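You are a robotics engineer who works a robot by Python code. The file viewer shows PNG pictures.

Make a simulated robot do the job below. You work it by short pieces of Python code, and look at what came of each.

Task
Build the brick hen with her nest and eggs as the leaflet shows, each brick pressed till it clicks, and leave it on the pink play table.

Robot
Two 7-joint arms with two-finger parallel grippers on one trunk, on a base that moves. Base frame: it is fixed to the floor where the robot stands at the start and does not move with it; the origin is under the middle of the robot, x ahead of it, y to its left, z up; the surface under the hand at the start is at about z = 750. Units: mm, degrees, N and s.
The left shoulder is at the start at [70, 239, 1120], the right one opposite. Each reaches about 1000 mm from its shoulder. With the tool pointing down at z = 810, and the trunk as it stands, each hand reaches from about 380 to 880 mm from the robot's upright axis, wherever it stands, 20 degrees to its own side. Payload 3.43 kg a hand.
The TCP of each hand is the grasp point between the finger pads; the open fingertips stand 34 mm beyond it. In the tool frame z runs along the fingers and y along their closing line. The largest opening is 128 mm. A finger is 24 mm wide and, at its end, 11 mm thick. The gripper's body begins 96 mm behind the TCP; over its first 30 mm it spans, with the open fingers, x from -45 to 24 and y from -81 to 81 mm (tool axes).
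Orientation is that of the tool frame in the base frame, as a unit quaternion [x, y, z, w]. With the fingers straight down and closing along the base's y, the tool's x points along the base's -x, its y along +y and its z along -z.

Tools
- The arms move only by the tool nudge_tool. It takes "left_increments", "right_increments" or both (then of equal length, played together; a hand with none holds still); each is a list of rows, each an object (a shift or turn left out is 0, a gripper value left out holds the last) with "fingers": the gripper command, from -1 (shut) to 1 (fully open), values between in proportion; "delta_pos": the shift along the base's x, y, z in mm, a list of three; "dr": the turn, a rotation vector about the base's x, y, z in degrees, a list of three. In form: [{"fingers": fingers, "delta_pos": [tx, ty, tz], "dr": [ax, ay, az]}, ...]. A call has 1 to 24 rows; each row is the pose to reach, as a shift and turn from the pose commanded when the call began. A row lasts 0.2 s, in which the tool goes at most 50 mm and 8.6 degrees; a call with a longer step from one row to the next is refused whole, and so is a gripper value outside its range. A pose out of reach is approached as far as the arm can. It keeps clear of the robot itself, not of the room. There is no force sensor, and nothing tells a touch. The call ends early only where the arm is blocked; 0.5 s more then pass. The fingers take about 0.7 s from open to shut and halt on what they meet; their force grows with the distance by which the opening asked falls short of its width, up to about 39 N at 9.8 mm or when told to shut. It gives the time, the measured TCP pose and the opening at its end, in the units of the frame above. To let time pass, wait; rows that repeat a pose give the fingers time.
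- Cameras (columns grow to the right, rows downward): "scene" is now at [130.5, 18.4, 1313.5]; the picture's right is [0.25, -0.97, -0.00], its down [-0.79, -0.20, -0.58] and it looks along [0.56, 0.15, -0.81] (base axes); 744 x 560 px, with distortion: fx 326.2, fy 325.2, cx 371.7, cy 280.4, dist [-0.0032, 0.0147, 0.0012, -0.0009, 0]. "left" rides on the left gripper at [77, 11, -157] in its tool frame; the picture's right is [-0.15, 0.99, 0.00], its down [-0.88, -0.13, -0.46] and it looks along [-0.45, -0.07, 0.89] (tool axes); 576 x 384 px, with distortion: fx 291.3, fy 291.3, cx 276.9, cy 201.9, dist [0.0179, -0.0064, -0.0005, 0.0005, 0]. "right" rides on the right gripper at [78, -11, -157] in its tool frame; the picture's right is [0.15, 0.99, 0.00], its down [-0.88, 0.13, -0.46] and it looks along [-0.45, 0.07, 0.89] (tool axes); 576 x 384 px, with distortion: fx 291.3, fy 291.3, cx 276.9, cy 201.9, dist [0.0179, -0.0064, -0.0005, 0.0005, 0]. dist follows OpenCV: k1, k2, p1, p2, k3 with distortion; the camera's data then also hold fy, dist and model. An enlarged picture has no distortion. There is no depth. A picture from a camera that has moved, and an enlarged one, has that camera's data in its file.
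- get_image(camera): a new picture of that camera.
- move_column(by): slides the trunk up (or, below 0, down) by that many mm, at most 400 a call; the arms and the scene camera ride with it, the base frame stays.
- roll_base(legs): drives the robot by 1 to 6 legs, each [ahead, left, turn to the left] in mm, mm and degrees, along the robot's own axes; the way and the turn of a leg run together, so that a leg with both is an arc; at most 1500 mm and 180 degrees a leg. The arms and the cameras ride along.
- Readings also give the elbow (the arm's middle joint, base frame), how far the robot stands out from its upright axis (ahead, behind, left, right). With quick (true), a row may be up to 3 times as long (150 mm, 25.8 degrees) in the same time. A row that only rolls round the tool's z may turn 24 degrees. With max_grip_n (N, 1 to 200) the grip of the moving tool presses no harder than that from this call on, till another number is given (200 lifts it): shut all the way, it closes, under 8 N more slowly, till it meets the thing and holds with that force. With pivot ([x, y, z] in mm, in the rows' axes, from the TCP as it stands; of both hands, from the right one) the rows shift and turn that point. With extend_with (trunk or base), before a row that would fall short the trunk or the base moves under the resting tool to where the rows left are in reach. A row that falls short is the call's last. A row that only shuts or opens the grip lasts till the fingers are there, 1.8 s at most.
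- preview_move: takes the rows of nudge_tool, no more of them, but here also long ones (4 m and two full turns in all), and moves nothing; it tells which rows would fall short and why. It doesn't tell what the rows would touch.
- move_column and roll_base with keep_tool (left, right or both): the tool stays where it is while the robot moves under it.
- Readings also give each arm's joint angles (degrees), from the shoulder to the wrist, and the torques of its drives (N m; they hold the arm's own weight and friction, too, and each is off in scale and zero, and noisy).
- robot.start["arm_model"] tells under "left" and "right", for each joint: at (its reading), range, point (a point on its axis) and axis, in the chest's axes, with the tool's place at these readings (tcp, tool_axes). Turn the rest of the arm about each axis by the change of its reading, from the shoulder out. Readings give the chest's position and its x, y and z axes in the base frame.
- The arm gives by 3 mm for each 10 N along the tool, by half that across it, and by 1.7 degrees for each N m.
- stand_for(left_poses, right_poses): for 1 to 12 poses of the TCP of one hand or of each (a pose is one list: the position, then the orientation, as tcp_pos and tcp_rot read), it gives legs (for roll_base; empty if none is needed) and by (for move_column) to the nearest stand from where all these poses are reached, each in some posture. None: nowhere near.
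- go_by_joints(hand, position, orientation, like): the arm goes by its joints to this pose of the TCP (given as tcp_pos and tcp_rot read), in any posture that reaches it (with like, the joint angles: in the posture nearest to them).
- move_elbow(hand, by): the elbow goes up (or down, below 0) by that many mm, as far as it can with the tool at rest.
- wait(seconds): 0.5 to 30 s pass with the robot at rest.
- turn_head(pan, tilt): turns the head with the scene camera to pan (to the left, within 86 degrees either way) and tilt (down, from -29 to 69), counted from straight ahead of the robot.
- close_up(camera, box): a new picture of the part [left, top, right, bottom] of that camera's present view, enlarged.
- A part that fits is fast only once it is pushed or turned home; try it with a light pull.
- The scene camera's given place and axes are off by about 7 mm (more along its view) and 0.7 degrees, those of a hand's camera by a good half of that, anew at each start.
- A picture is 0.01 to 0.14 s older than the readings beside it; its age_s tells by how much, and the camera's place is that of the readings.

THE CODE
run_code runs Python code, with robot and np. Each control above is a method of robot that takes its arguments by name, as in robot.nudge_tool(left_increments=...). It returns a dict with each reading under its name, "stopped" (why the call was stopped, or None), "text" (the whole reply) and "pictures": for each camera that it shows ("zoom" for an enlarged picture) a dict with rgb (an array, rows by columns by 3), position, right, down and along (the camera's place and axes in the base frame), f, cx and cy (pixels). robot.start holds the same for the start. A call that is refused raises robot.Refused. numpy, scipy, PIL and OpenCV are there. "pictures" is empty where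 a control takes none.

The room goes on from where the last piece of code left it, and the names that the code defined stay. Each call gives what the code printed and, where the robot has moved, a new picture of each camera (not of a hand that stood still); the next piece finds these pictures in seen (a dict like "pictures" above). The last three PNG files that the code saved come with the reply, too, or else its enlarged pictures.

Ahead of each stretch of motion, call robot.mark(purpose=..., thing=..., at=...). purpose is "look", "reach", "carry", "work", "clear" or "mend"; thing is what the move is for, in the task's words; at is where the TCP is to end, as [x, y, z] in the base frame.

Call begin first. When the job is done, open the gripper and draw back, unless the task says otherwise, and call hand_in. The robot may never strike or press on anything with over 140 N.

Request:
begin()

```text
The code runs in /workdir/runs/start0.
clock: 0.0
left_tcp_pos: [553.1, 75.8, 1067.9]
left_tcp_rot: [0.0, 1.0, -0.001, 0.0]
left_opening: 128.0
left_joint angles: [108.5, 25.6, -86.0, 101.7, -71.3, 98.0, -101.9]
left_joint torques: [22.52, -0.51, 10.22, -3.72, -0.07, -0.2, -0.29]
left_elbow: [446.2, 396.2, 1247.6]
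right_tcp_pos: [443.5, -275.6, 988.1]
right_tcp_rot: [0.001, 1.0, 0.001, -0.001]
right_opening: 127.9
right_joint angles: [77.8, 53.2, -53.7, 131.2, -77.8, 114.5, -101.7]
right_joint torques: [25.39, 4.21, 9.56, -0.09, 0.23, -0.07, 0.14]
right_elbow: [347.3, -566.6, 1078.1]
trunk travel left (down, up): [-600.0, 340.0]
robot x, y, heading: [0.3, -1.6, 0.3]
stands out: [600.0, 299.0, 460.0, 649.0]
chest position: [4.9, -1.2, 1121.1]
chest axes: [[1.0, 0.0, -0.004], [0.0, 1.0, 0.0008], [0.004, -0.0008, 1.0]]
head pan, tilt: [14.5, 54.1]
at 0 s; pictures: scene, right, left
```

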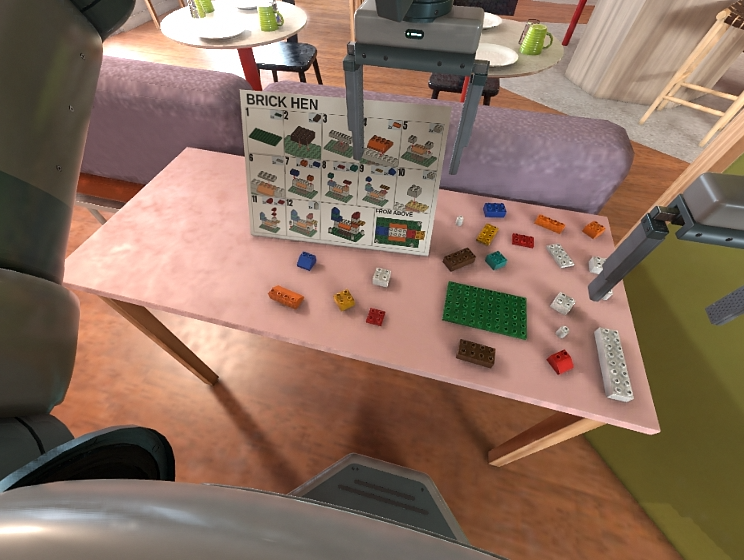

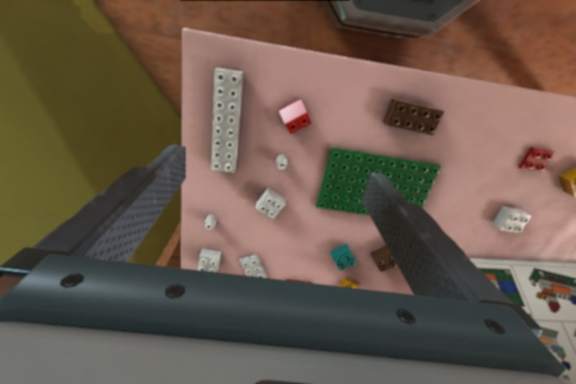

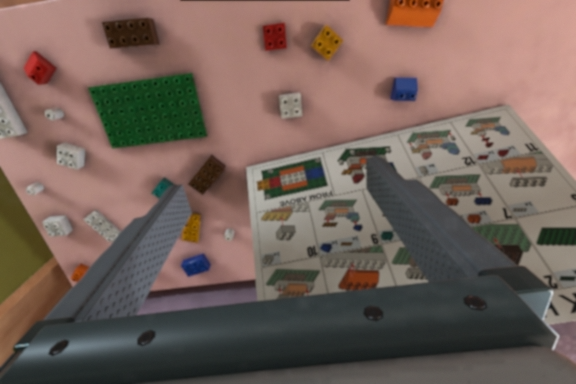

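```python
from PIL import Image
import cv2, os, time
print(robot.start.keys())
print(robot.start['text'])
def save(p, name):
    Image.fromarray(np.asarray(p['rgb']).astype(np.uint8)).save(name)
r=robot.close_up(camera='scene', box=[230,80,460,265])
z=r['pictures']['zoom']
print({k:(v if k!='rgb' else v.shape) for k,v in z.items()})
```

```text
dict_keys(['stopped', 'text', 'clock', 'left_tcp_pos', 'left_tcp_rot', 'left_opening', 'left_joint angles', 'left_joint torques', 'left_elbow', 'right_tcp_pos', 'right_tcp_rot', 'right_opening', 'right_joint angles', 'right_joint torques', 'right_elbow', 'trunk travel left (down, up)', 'robot x, y, heading', 'stands out', 'chest position', 'chest axes', 'head pan, tilt', 'pictures', 'arm_model'])
clock: 0.0
left_tcp_pos: [553.1, 75.8, 1067.9]
left_tcp_rot: [0.0, 1.0, -0.001, 0.0]
left_opening: 128.0
left_joint angles: [108.5, 25.6, -86.0, 101.7, -71.3, 98.0, -101.9]
left_joint torques: [22.52, -0.51, 10.22, -3.72, -0.07, -0.2, -0.29]
left_elbow: [446.2, 396.2, 1247.6]
right_tcp_pos: [443.5, -275.6, 988.1]
right_tcp_rot: [0.001, 1.0, 0.001, -0.001]
right_opening: 127.9
right_joint angles: [77.8, 53.2, -53.7, 131.2, -77.8, 114.5, -101.7]
right_joint torques: [25.39, 4.21, 9.56, -0.09, 0.23, -0.07, 0.14]
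right_elbow: [347.3, -566.6, 1078.1]
trunk travel left (down, up): [-600.0, 340.0]
robot x, y, heading: [0.3, -1.6, 0.3]
stands out: [600.0, 299.0, 460.0, 649.0]
chest position: [4.9, -1.2, 1121.1]
chest axes: [[1.0, 0.0, -0.004], [0.0, 1.0, 0.0008], [0.004, -0.0008, 1.0]]
head pan, tilt: [14.5, 54.1]
{'position': array([ 130.5,   18.4, 1313.5]), 'right': array([ 0.2506, -0.9681, -0.0018]), 'down': array([-0.7868, -0.2026, -0.5831]), 'along': array([ 0.5641,  0.1476, -0.8124]), 'f': 990.9, 'cx': 452.5, 'cy': 611.1, 'age_s': 0.037, 'rgb': (564, 744, 3)}
at 0 s; pictures: 002_zoom.png
```

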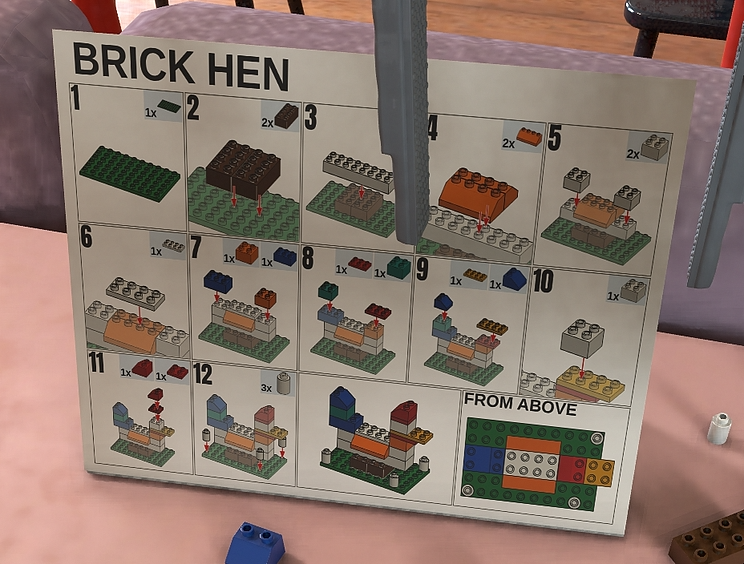

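```python
def zoom(cam, box, name=None, up=1):
    r=robot.close_up(camera=cam, box=[float(b) for b in box])
    z=r['pictures']['zoom']
    if name:
        im=Image.fromarray(np.asarray(z['rgb']).astype(np.uint8))
        if up!=1: im=im.resize((int(im.width*up),int(im.height*up)),Image.LANCZOS)
        im.save(name)
    return z
z1=zoom('scene',[245,103,335,168],'a.png',1.8)
z2=zoom('scene',[315,108,405,173],'b.png',1.8)
z3=zoom('scene',[360,112,450,177],'c.png',1.8)
print(z1['rgb'].shape,z1['f'])
```

```text
(564, 744, 3) 2696.1
at 0 s; pictures: a.png, b.png, c.png
```

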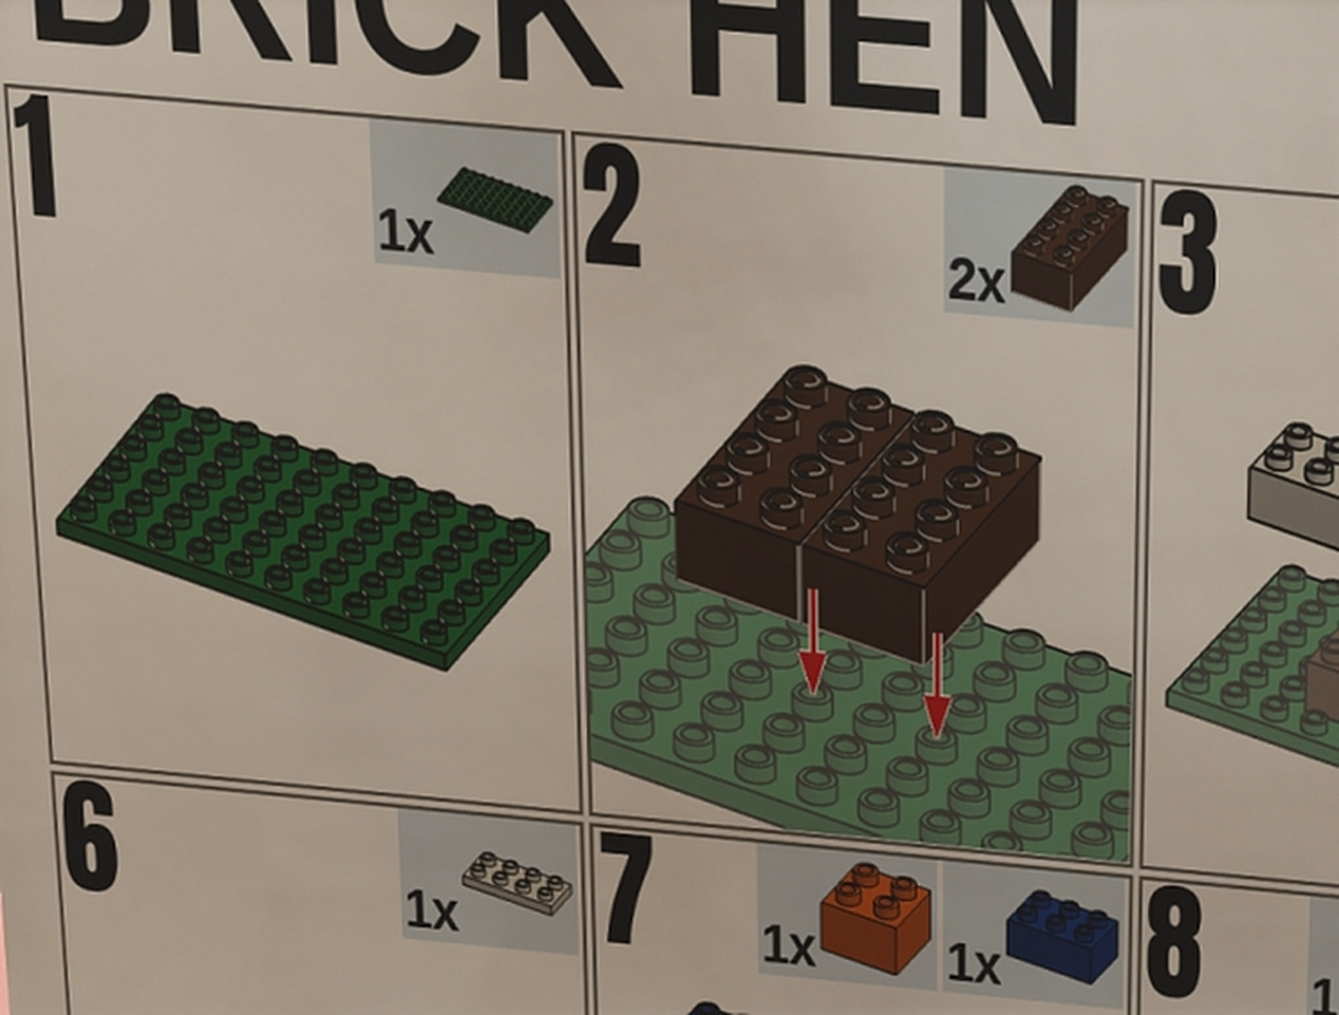

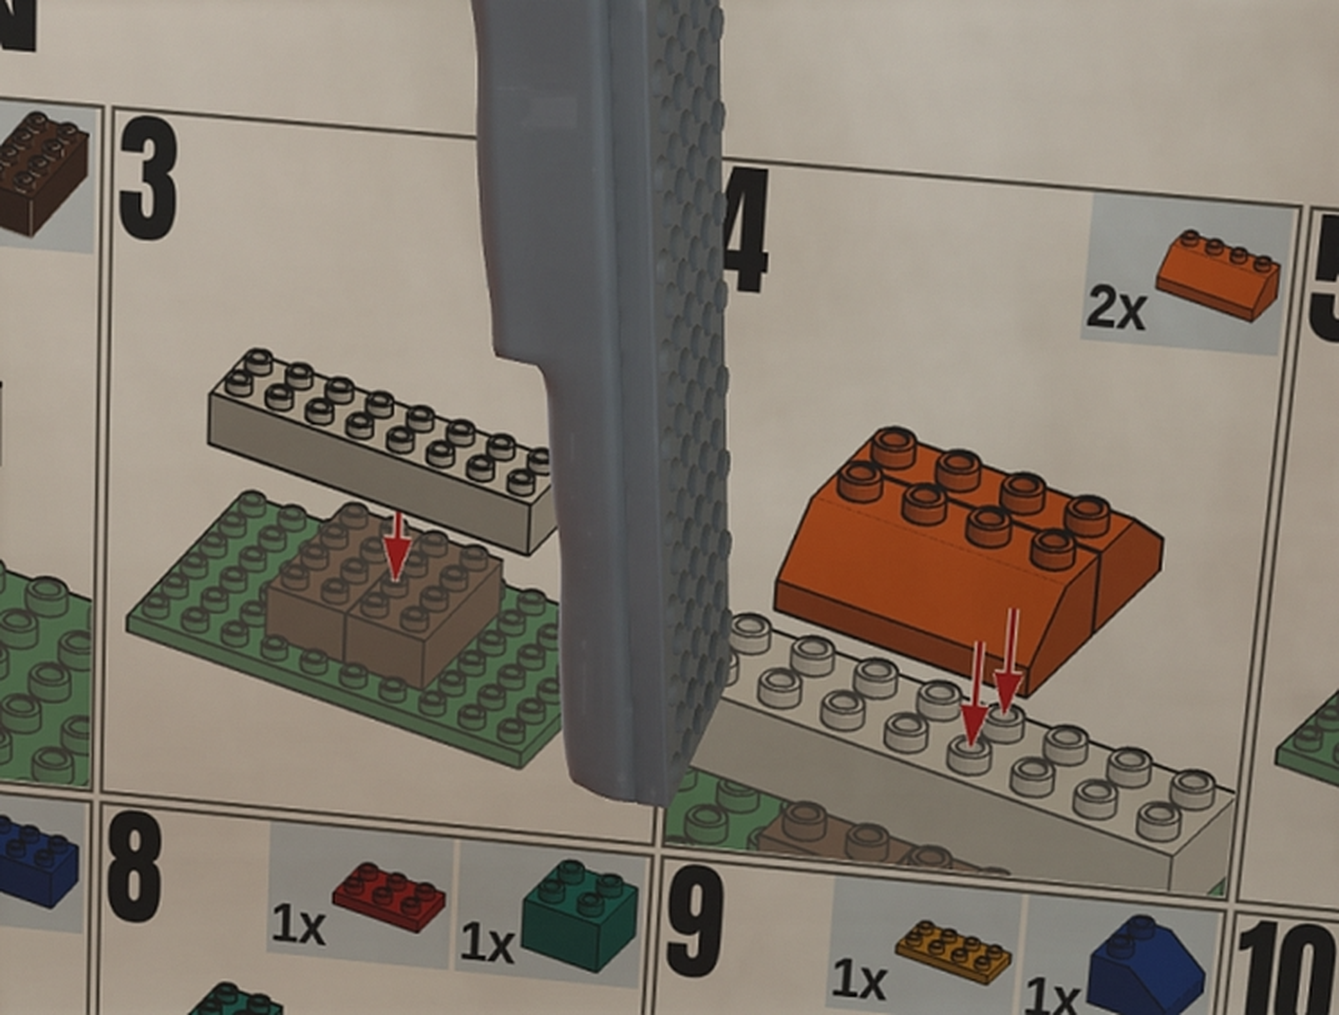

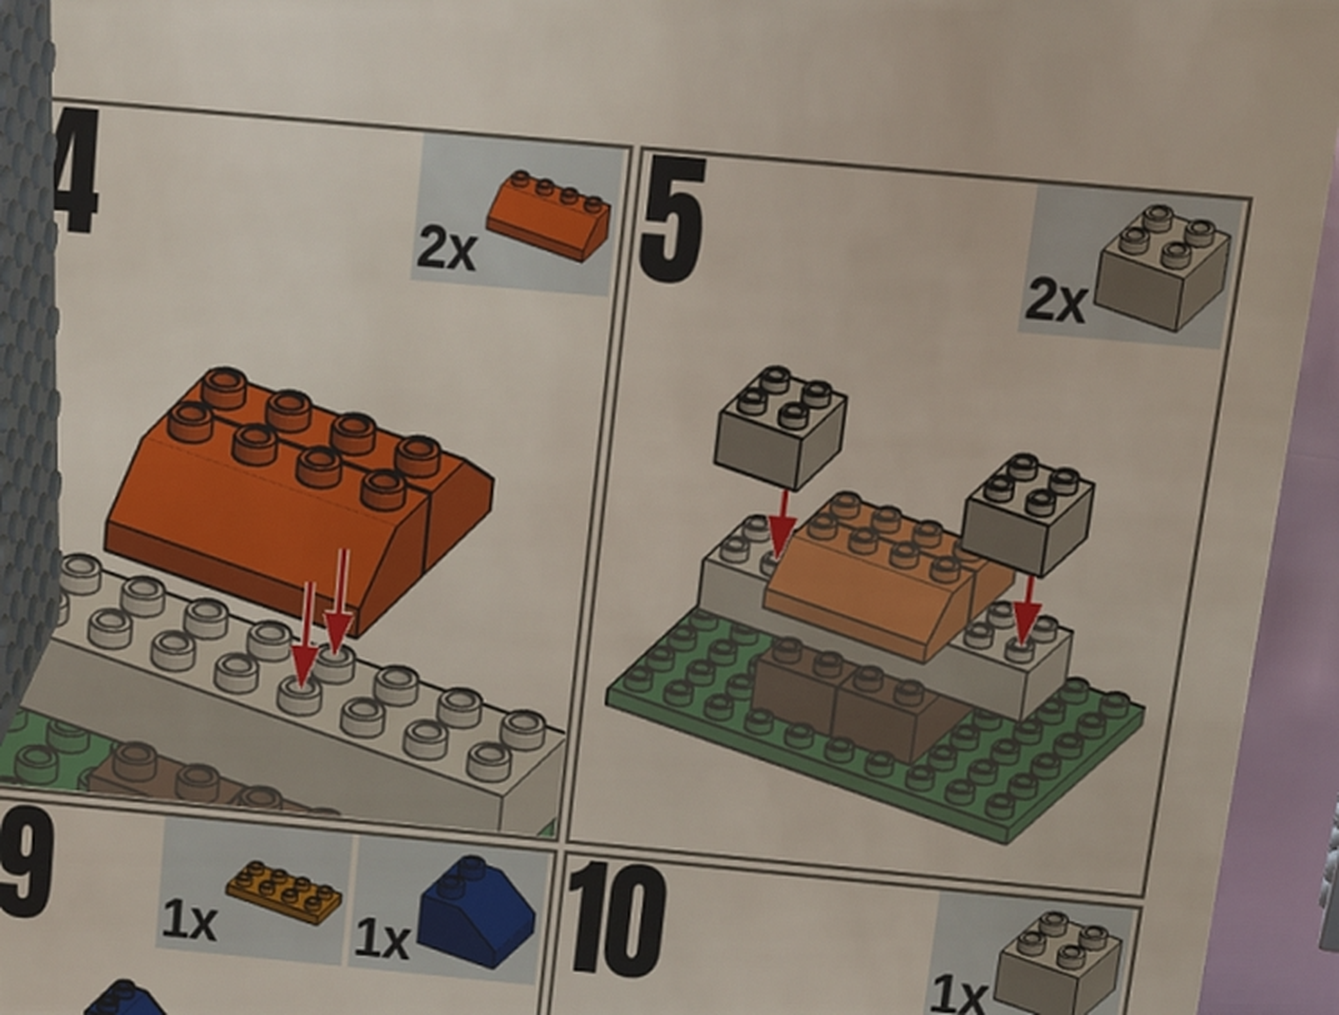

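```python
z1=zoom('scene',[247,150,323,203],'a.png',1.8)
z2=zoom('scene',[315,155,395,208],'b.png',1.8)
z3=zoom('scene',[360,160,440,212],'c.png',1.8)
```

```text
at 0 s; pictures: a.png, b.png, c.png
```

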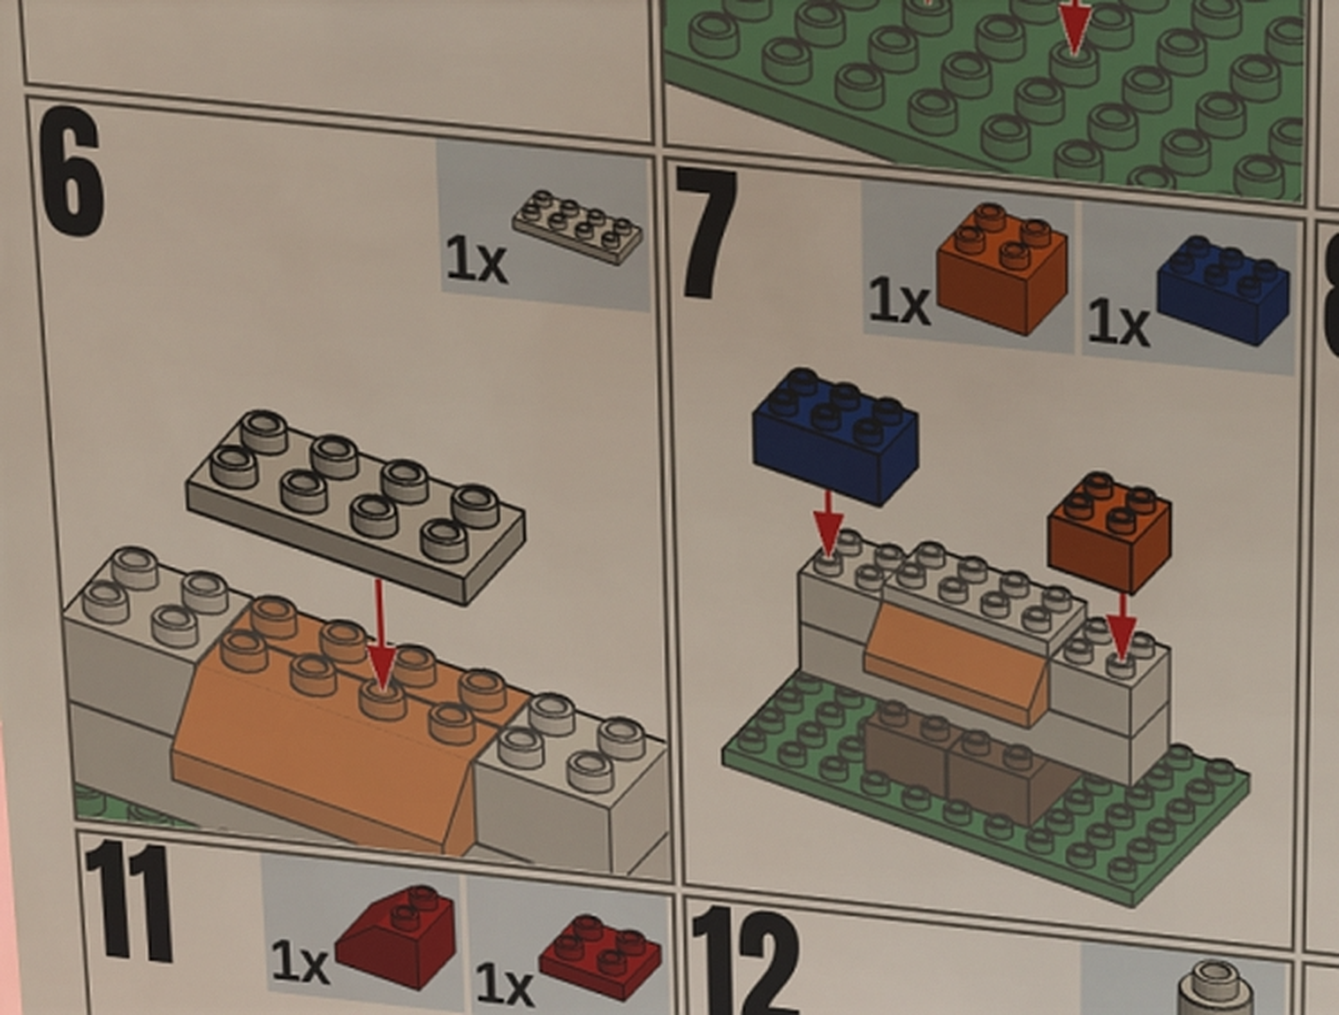

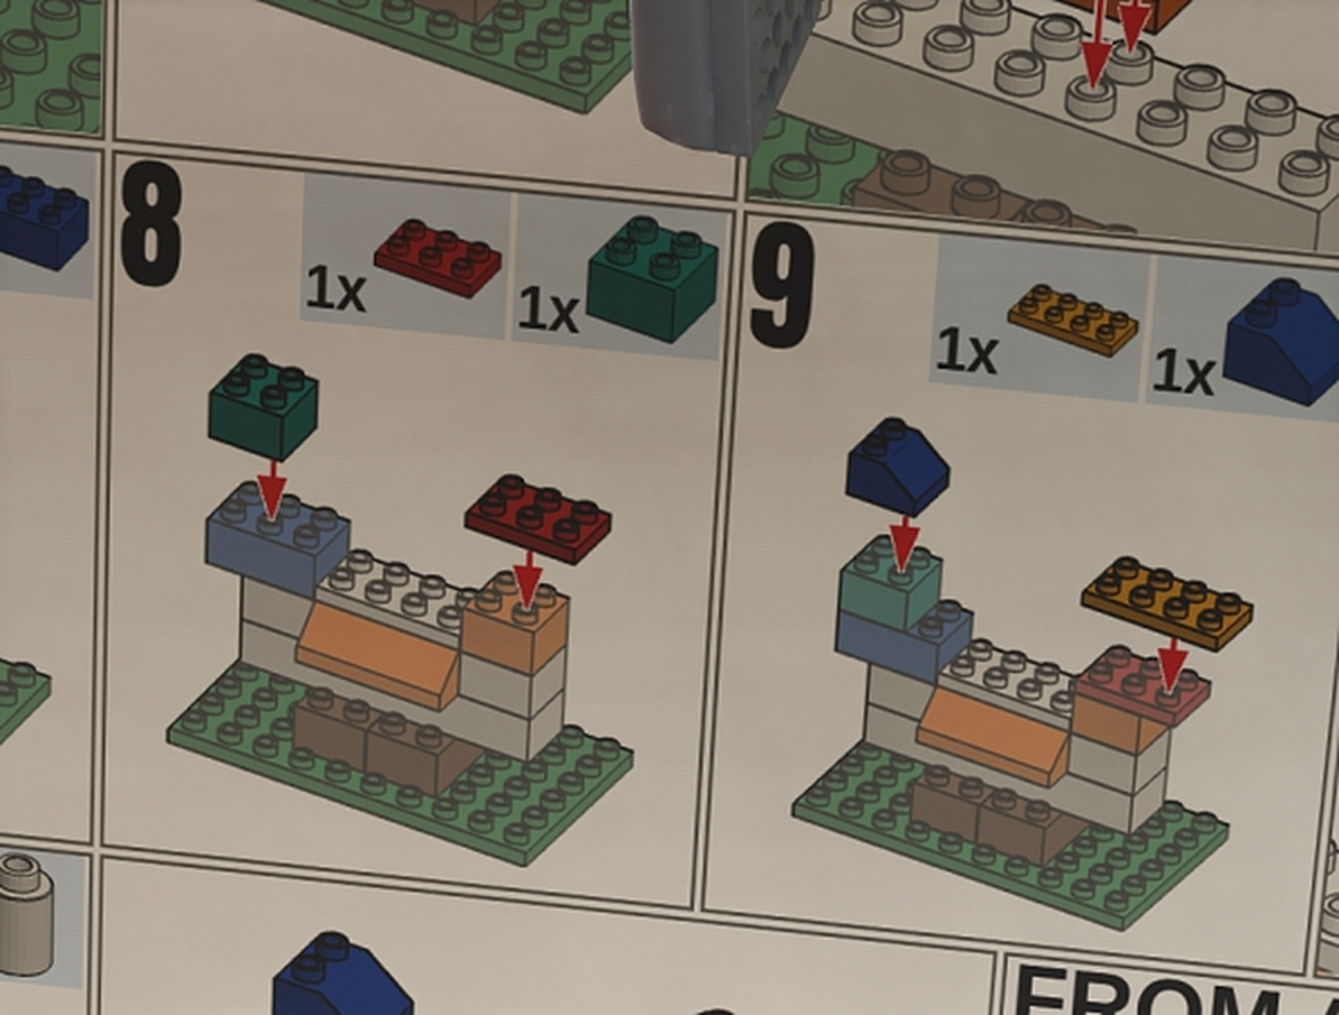

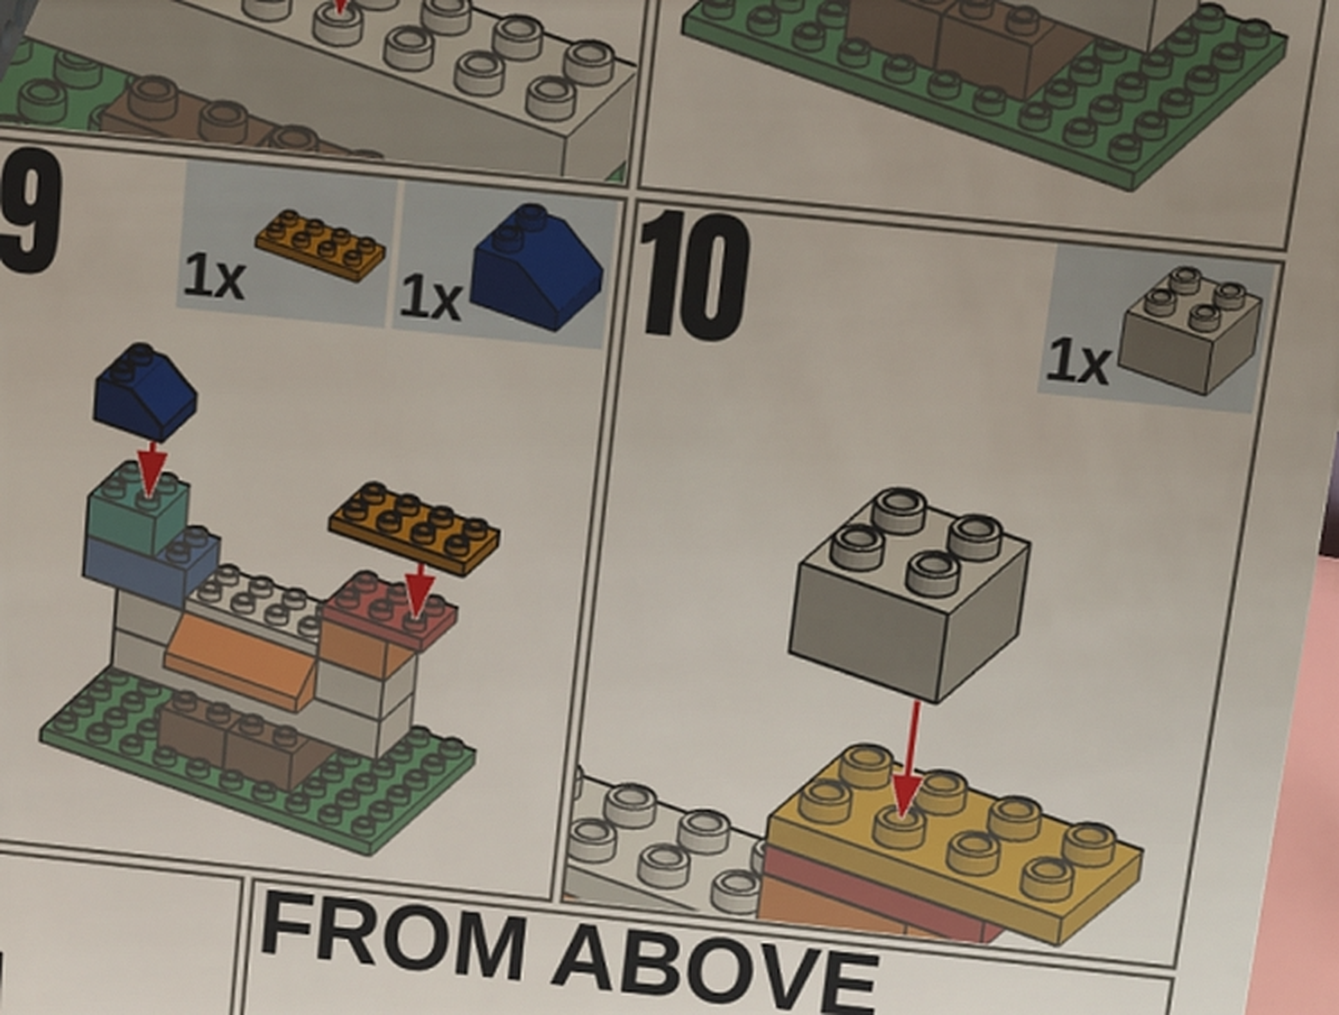

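```python
z1=zoom('scene',[248,192,323,243],'a.png',1.8)
z2=zoom('scene',[315,197,380,248],'b.png',1.8)
z3=zoom('scene',[367,203,437,253],'c.png',1.8)
```

```text
at 0 s; pictures: a.png, b.png, c.png
```

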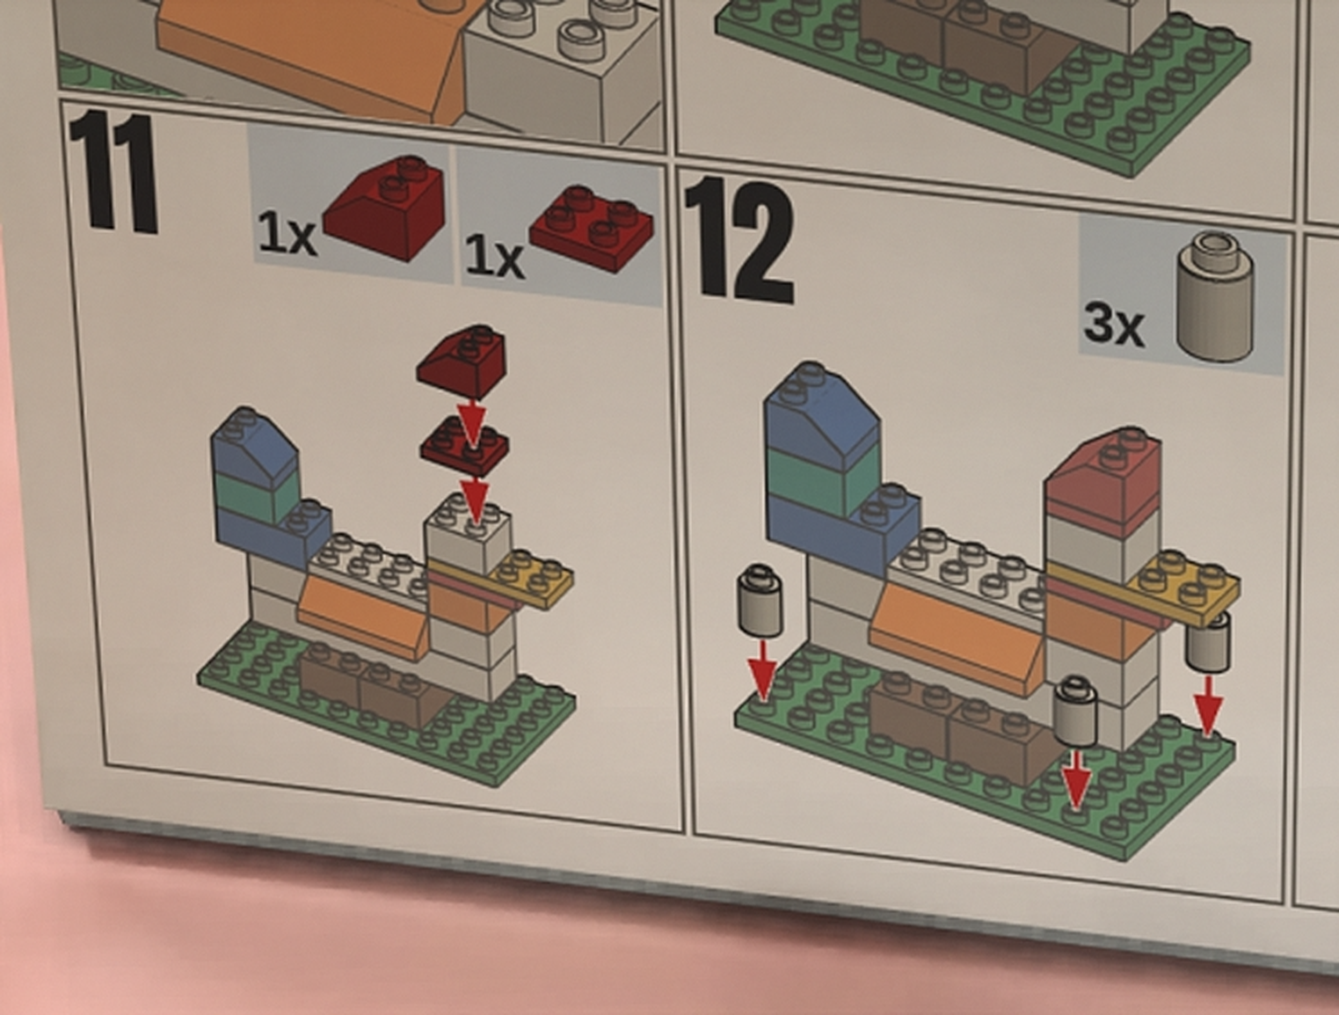

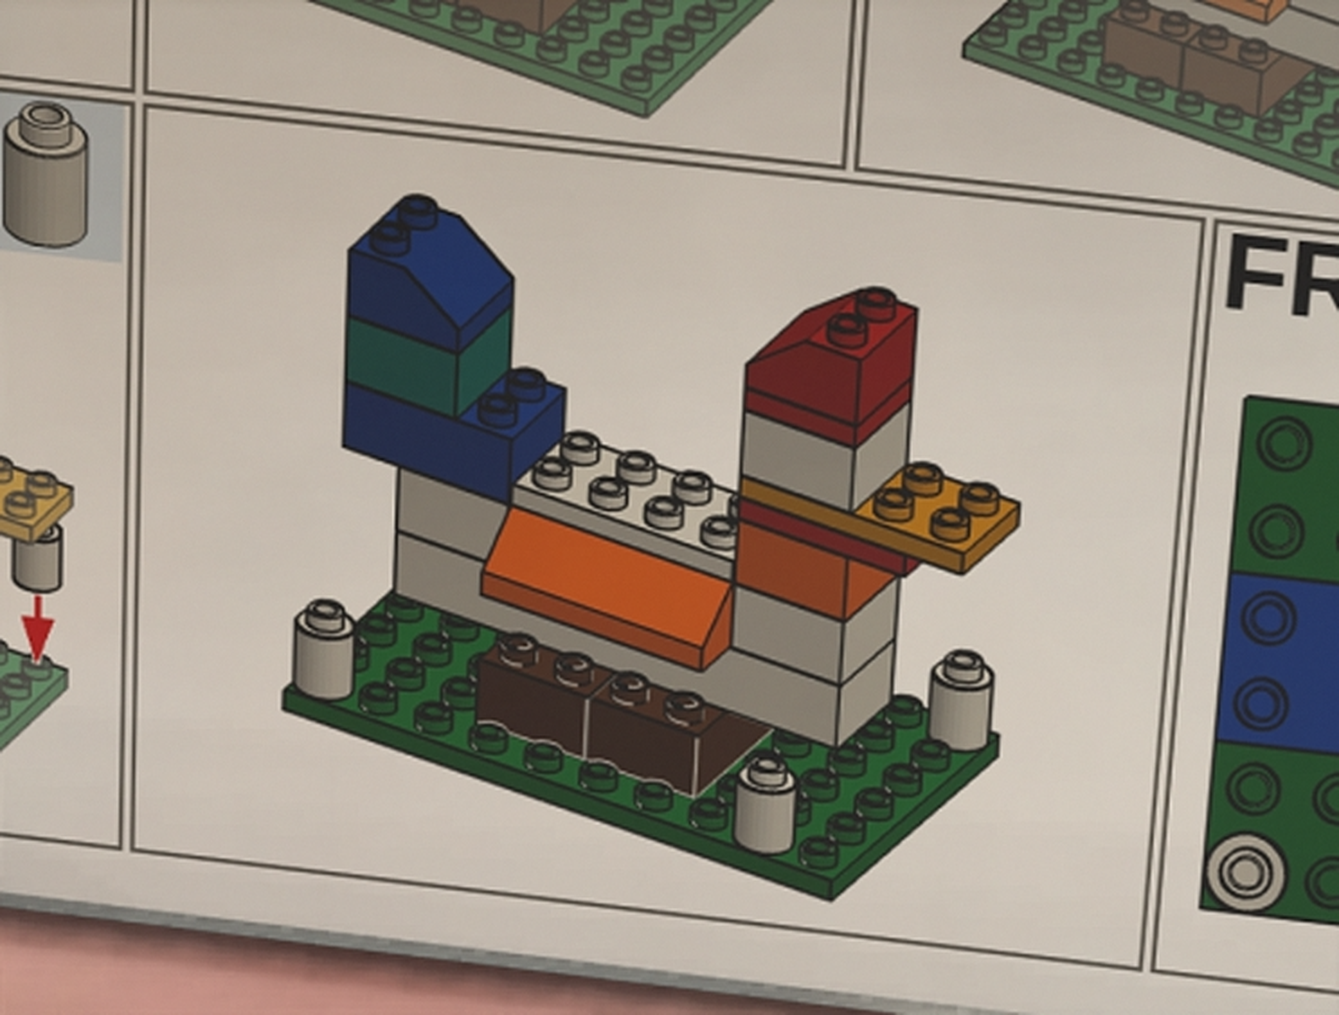

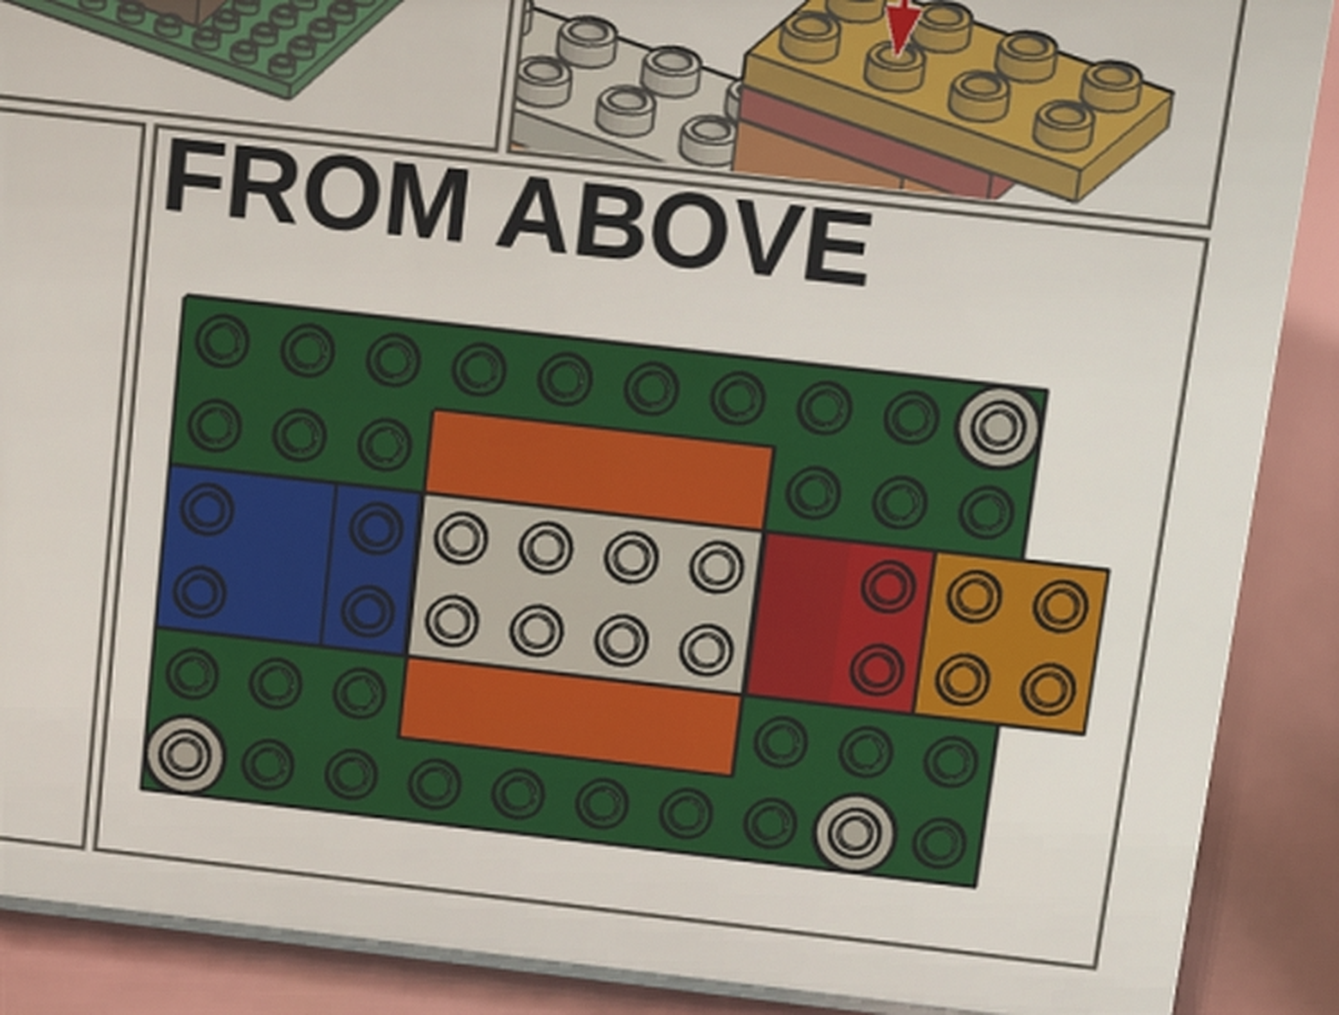

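```python
z1=zoom('scene',[255,240,405,340],'a.png',1.8)
z2=zoom('scene',[435,190,635,310],'b.png',1.8)
z3=zoom('scene',[435,270,645,415],'c.png',1.8)
```

```text
at 0 s; pictures: a.png, b.png, c.png
```

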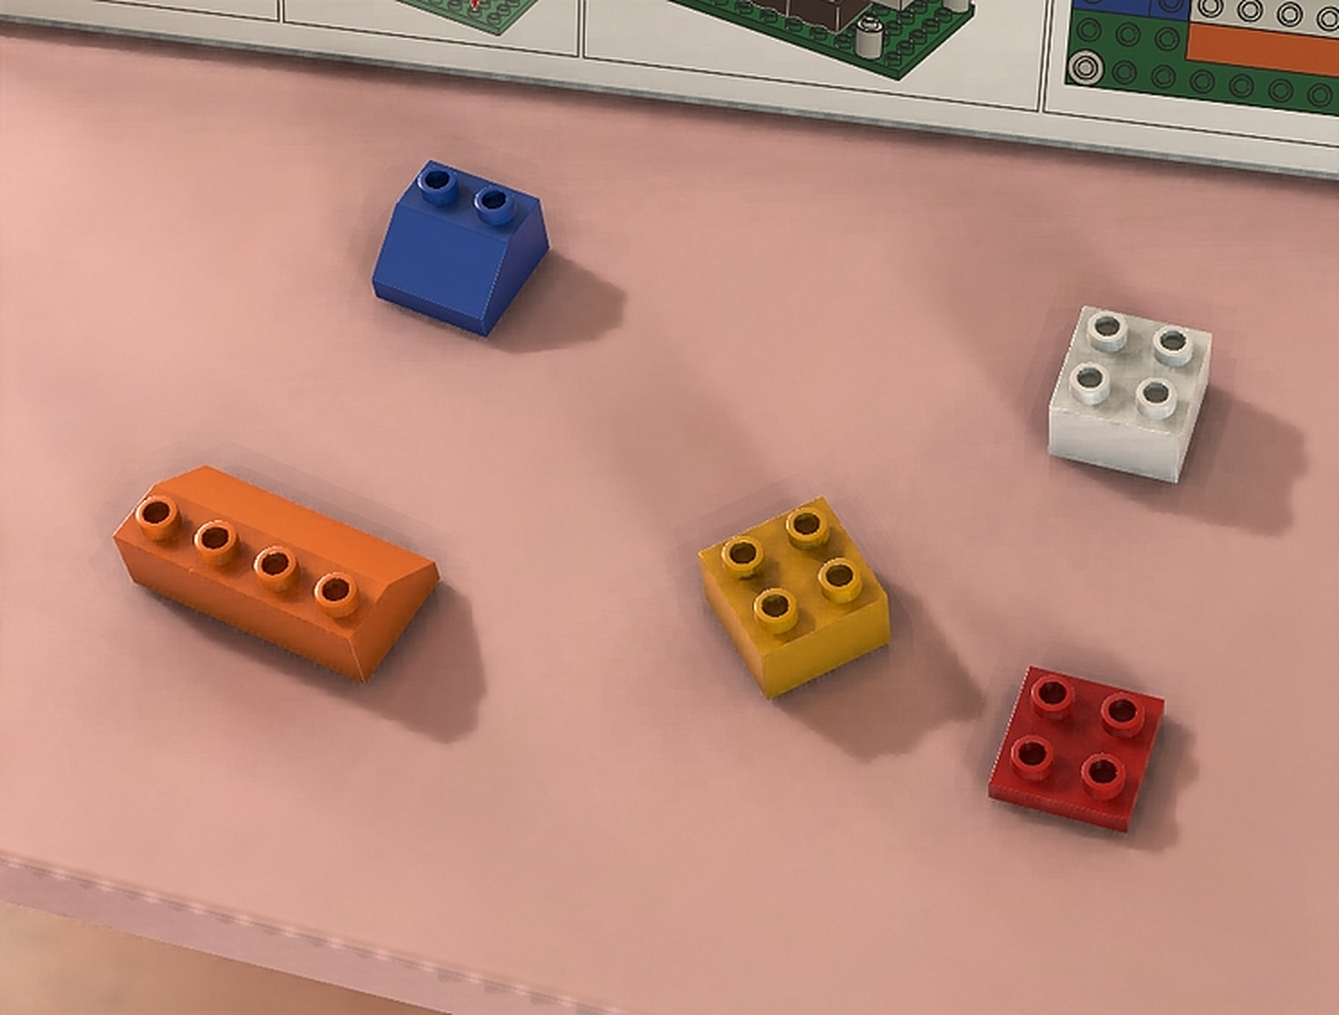

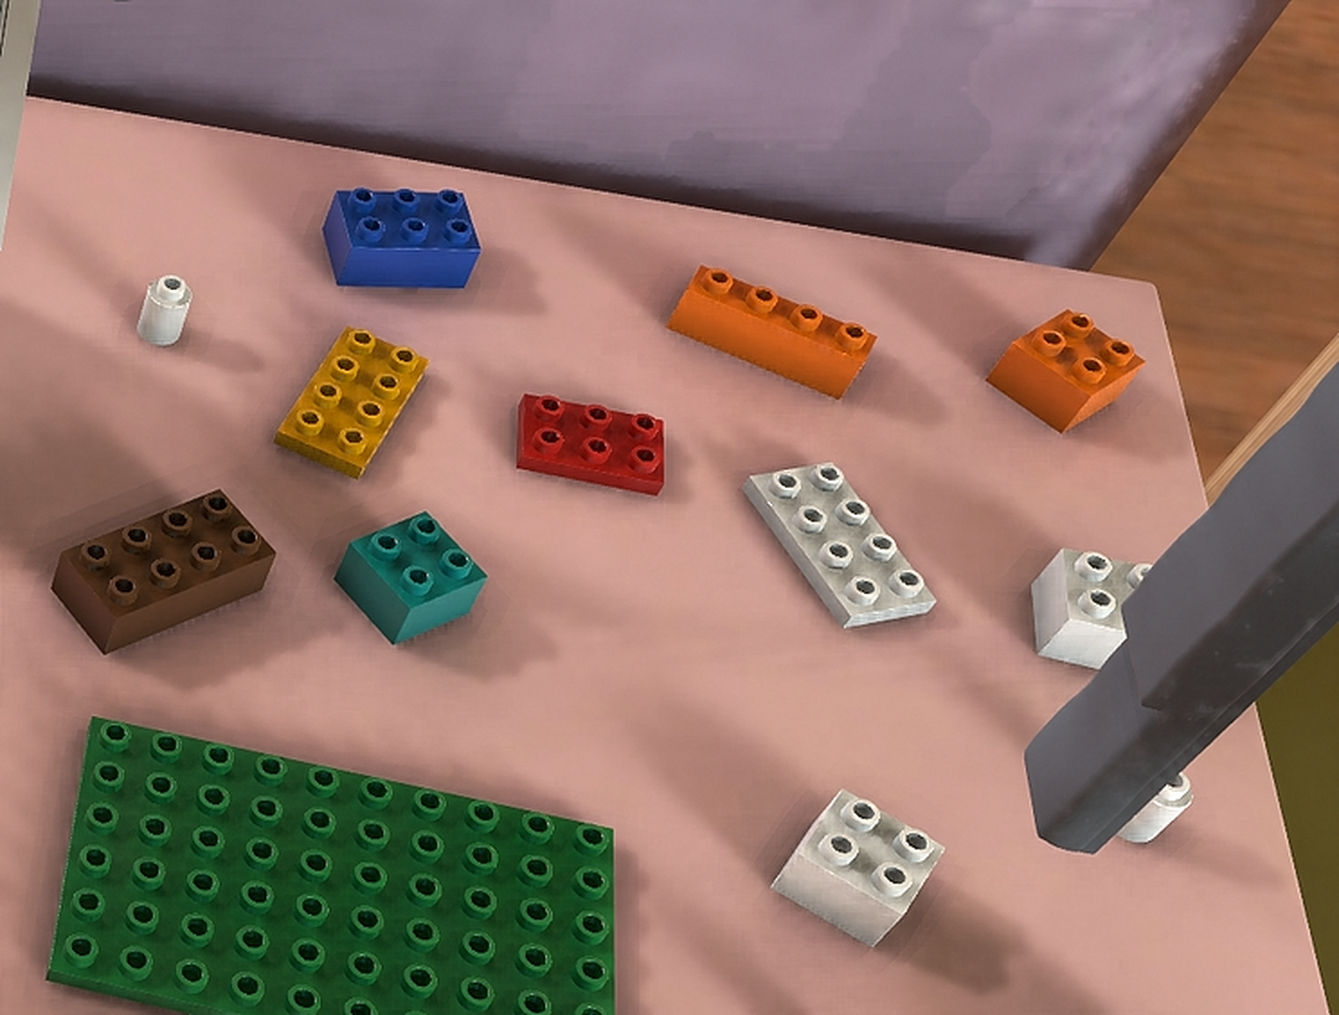

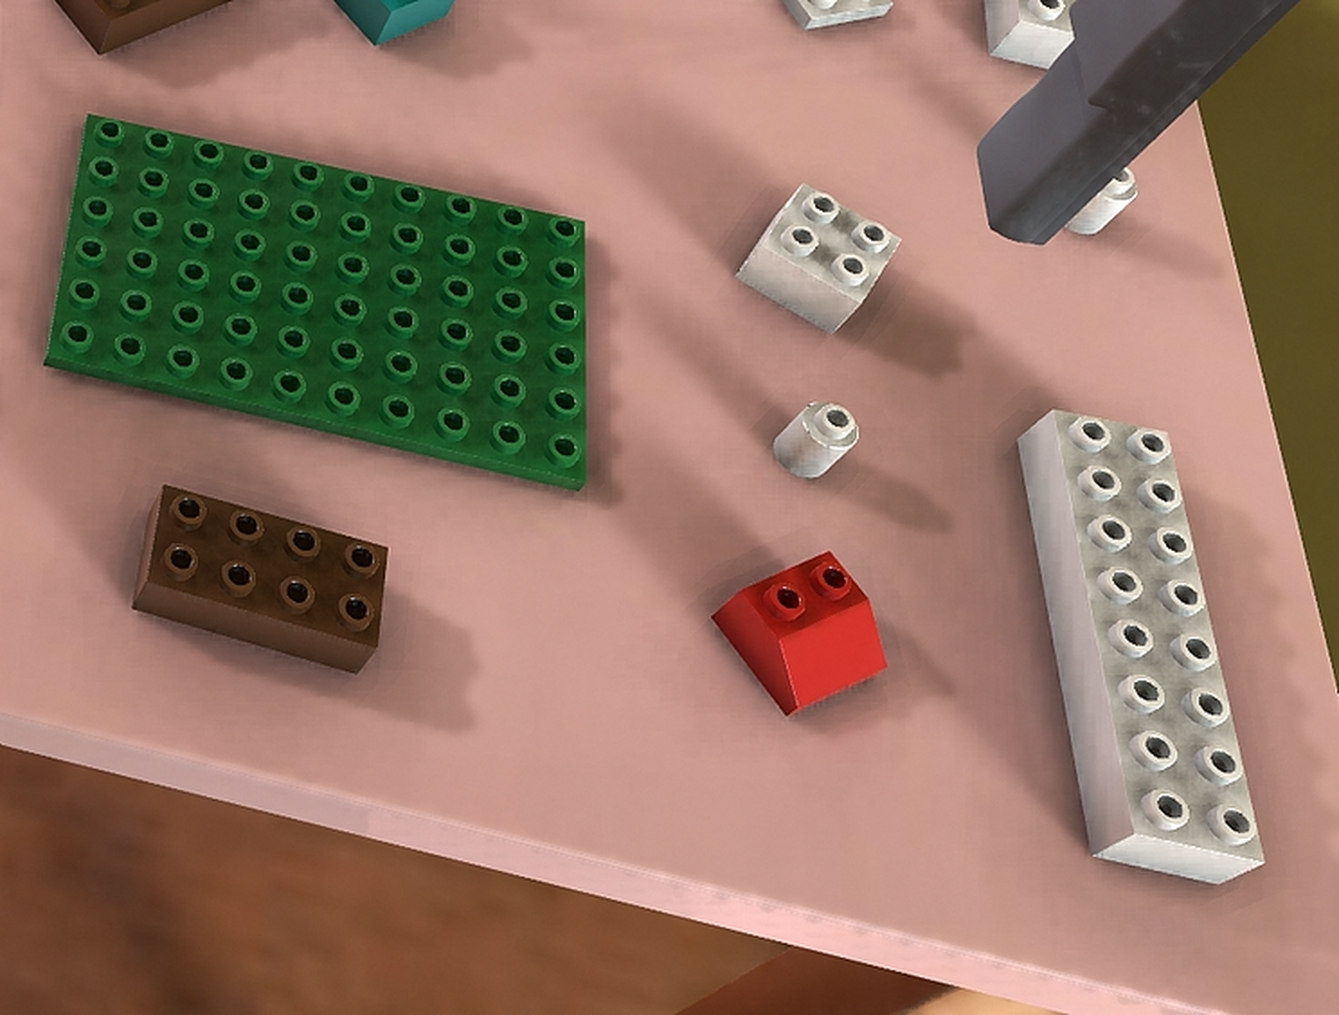

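```python
t=time.time()
z1=zoom('right',[305,90,455,220],'a.png',1.8)
print(time.time()-t)
z2=zoom('left',[80,60,220,155],'b.png',1.8)
z3=zoom('right',[190,50,330,230],'c.png',1.8)
for z in (z1,z2,z3): print({k:(v if k!='rgb' else v.shape) for k,v in z.items()})
for c,p in robot.start['pictures'].items(): print(c,{k:(v if k!='rgb' else v.shape) for k,v in p.items()})
print(robot.start['arm_model'])
print(os.cpu_count())
```

```text
1.3082244396209717
{'position': array([ 365.4, -287.2, 1144.4]), 'right': array([-0.146 ,  0.9893,  0.0018]), 'down': array([0.8807, 0.1292, 0.4557]), 'along': array([ 0.4506,  0.0681, -0.8902]), 'f': 862.8, 'cx': -15.6, 'cy': 330.3, 'age_s': 0.015, 'rgb': (384, 576, 3)}
{'position': array([ 475.6,   87.2, 1225.7]), 'right': array([1.442e-01, 9.895e-01, 8.000e-04]), 'down': array([ 0.8801, -0.1287,  0.457 ]), 'along': array([ 0.4523, -0.0652, -0.8894]), 'f': 1181.0, 'cx': 799.5, 'cy': 572.5, 'age_s': 0.031, 'rgb': (384, 576, 3)}
{'position': array([ 365.4, -287.2, 1144.4]), 'right': array([-0.146 ,  0.9893,  0.0018]), 'down': array([0.8807, 0.1292, 0.4557]), 'along': array([ 0.4506,  0.0681, -0.8902]), 'f': 624.1, 'cx': 324.1, 'cy': 323.7, 'age_s': 0.015, 'rgb': (384, 576, 3)}
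scene {'position': array([ 130.5,   18.4, 1313.5]), 'right': array([ 0.2506, -0.9681, -0.0018]), 'down': array([-0.7868, -0.2026, -0.5831]), 'along': array([ 0.5641,  0.1476, -0.8124]), 'f': 326.2, 'cx': 371.7, 'cy': 280.4, 'fy': 325.2, 'dist': array([-0.0032,  0.0147,  0.0012, -0.0009,  0.    ]), 'model': 'radial', 'age_s': 0.037, 'rgb': (560, 744, 3)}
right {'position': array([ 365.4, -287.2, 1144.4]), 'right': array([-0.146 ,  0.9893,  0.0018]), 'down': array([0.8807, 0.1292, 0.4557]), 'along': array([ 0.4506,  0.0681, -0.8902]), 'f': 291.3, 'cx': 276.9, 'cy': 201.9, 'fy': 291.3, 'dist': array([ 0.0179, -0.0064, -0.0005,  0.0005,  0.    ]), 'model': 'radial', 'age_s': 0.015, 'rgb': (384, 576, 3)}
left {'position': array([ 475.6,   87.2, 1225.7]), 'right': array([1.442e-01, 9.895e-01, 8.000e-04]), 'down': array([ 0.8801, -0.1287,  0.457 ]), 'along': array([ 0.4523, -0.0652, -0.8894]), 'f': 291.3, 'cx': 276.9, 'cy': 201.9, 'fy': 291.3, 'dist': array([ 0.0179, -0.0064, -0.0005,  0.0005,  0.    ]), 'model': 'radial', 'age_s': 0.031, 'rgb': (384, 576, 3)}
{'left': {'at': [108.45, 25.6, -86.04, 101.67, -71.31, 97.99, -101.95], 'range': [[-66.0, 170.0], [-23.0, 147.0], [-147.0, 147.0], [2.0, 144.0], [-164.0, 164.0], [-115.0, 115.0], [-172.0, 172.0]], 'point': [[65.5, 164.2, 0.5], [65.5, 240.4, 0.4], [175.3, 295.9, 37.5], [444.1, 396.2, 130.7], [496.1, 299.8, 156.5], [543.1, 78.1, 188.9], [543.5, 78.0, 133.9]], 'axis': [[0.0, -1.0, 0.0008], [-0.3203, 0.0008, 0.9473], [-0.8544, -0.4323, -0.2885], [0.3478, -0.0631, -0.9354], [-0.2054, 0.9684, -0.1417], [0.978, 0.2085, 0.0069], [-0.0074, 0.0013, 1.0]], 'slides': [False, False, False, False, False, False, False], 'tcp': [544.9, 77.8, -47.0], 'tool_axes': [[-1.0, -0.0015, -0.0073], [-0.0015, 1.0, -0.0013], [0.0074, -0.0013, -1.0]]},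 'right': {'at': [77.76, 53.18, -53.71, 131.16, -77.81, 114.55, -101.74], 'range': [[-66.0, 170.0], [-23.0, 147.0], [-147.0, 147.0], [2.0, 144.0], [-164.0, 164.0], [-115.0, 115.0], [-172.0, 172.0]], 'point': [[65.5, -162.4, 0.8], [65.5, -238.5, 0.8], [140.9, -341.4, -15.1], [341.3, -565.7, -37.8], [391.5, -479.0, 13.5], [433.2, -275.1, 108.7], [433.6, -275.2, 53.7]], 'axis': [[0.0, -1.0, 0.0008], [-0.2082, -0.0008, -0.9781], [0.5862, -0.8006, -0.1241], [-0.2956, -0.354, 0.8873], [0.1821, 0.8909, 0.4161], [-0.9791, 0.2035, -0.0071], [0.0071, -0.0007, -1.0]], 'slides': [False, False, False, False, False, False, False], 'tcp': [434.9, -275.3, -127.3], 'tool_axes': [[-1.0, 0.0, -0.0071], [0.0, 1.0, -0.0007], [0.0071, -0.0007, -1.0]]}}
2
at 0 s; pictures: a.png, b.png, c.png
```

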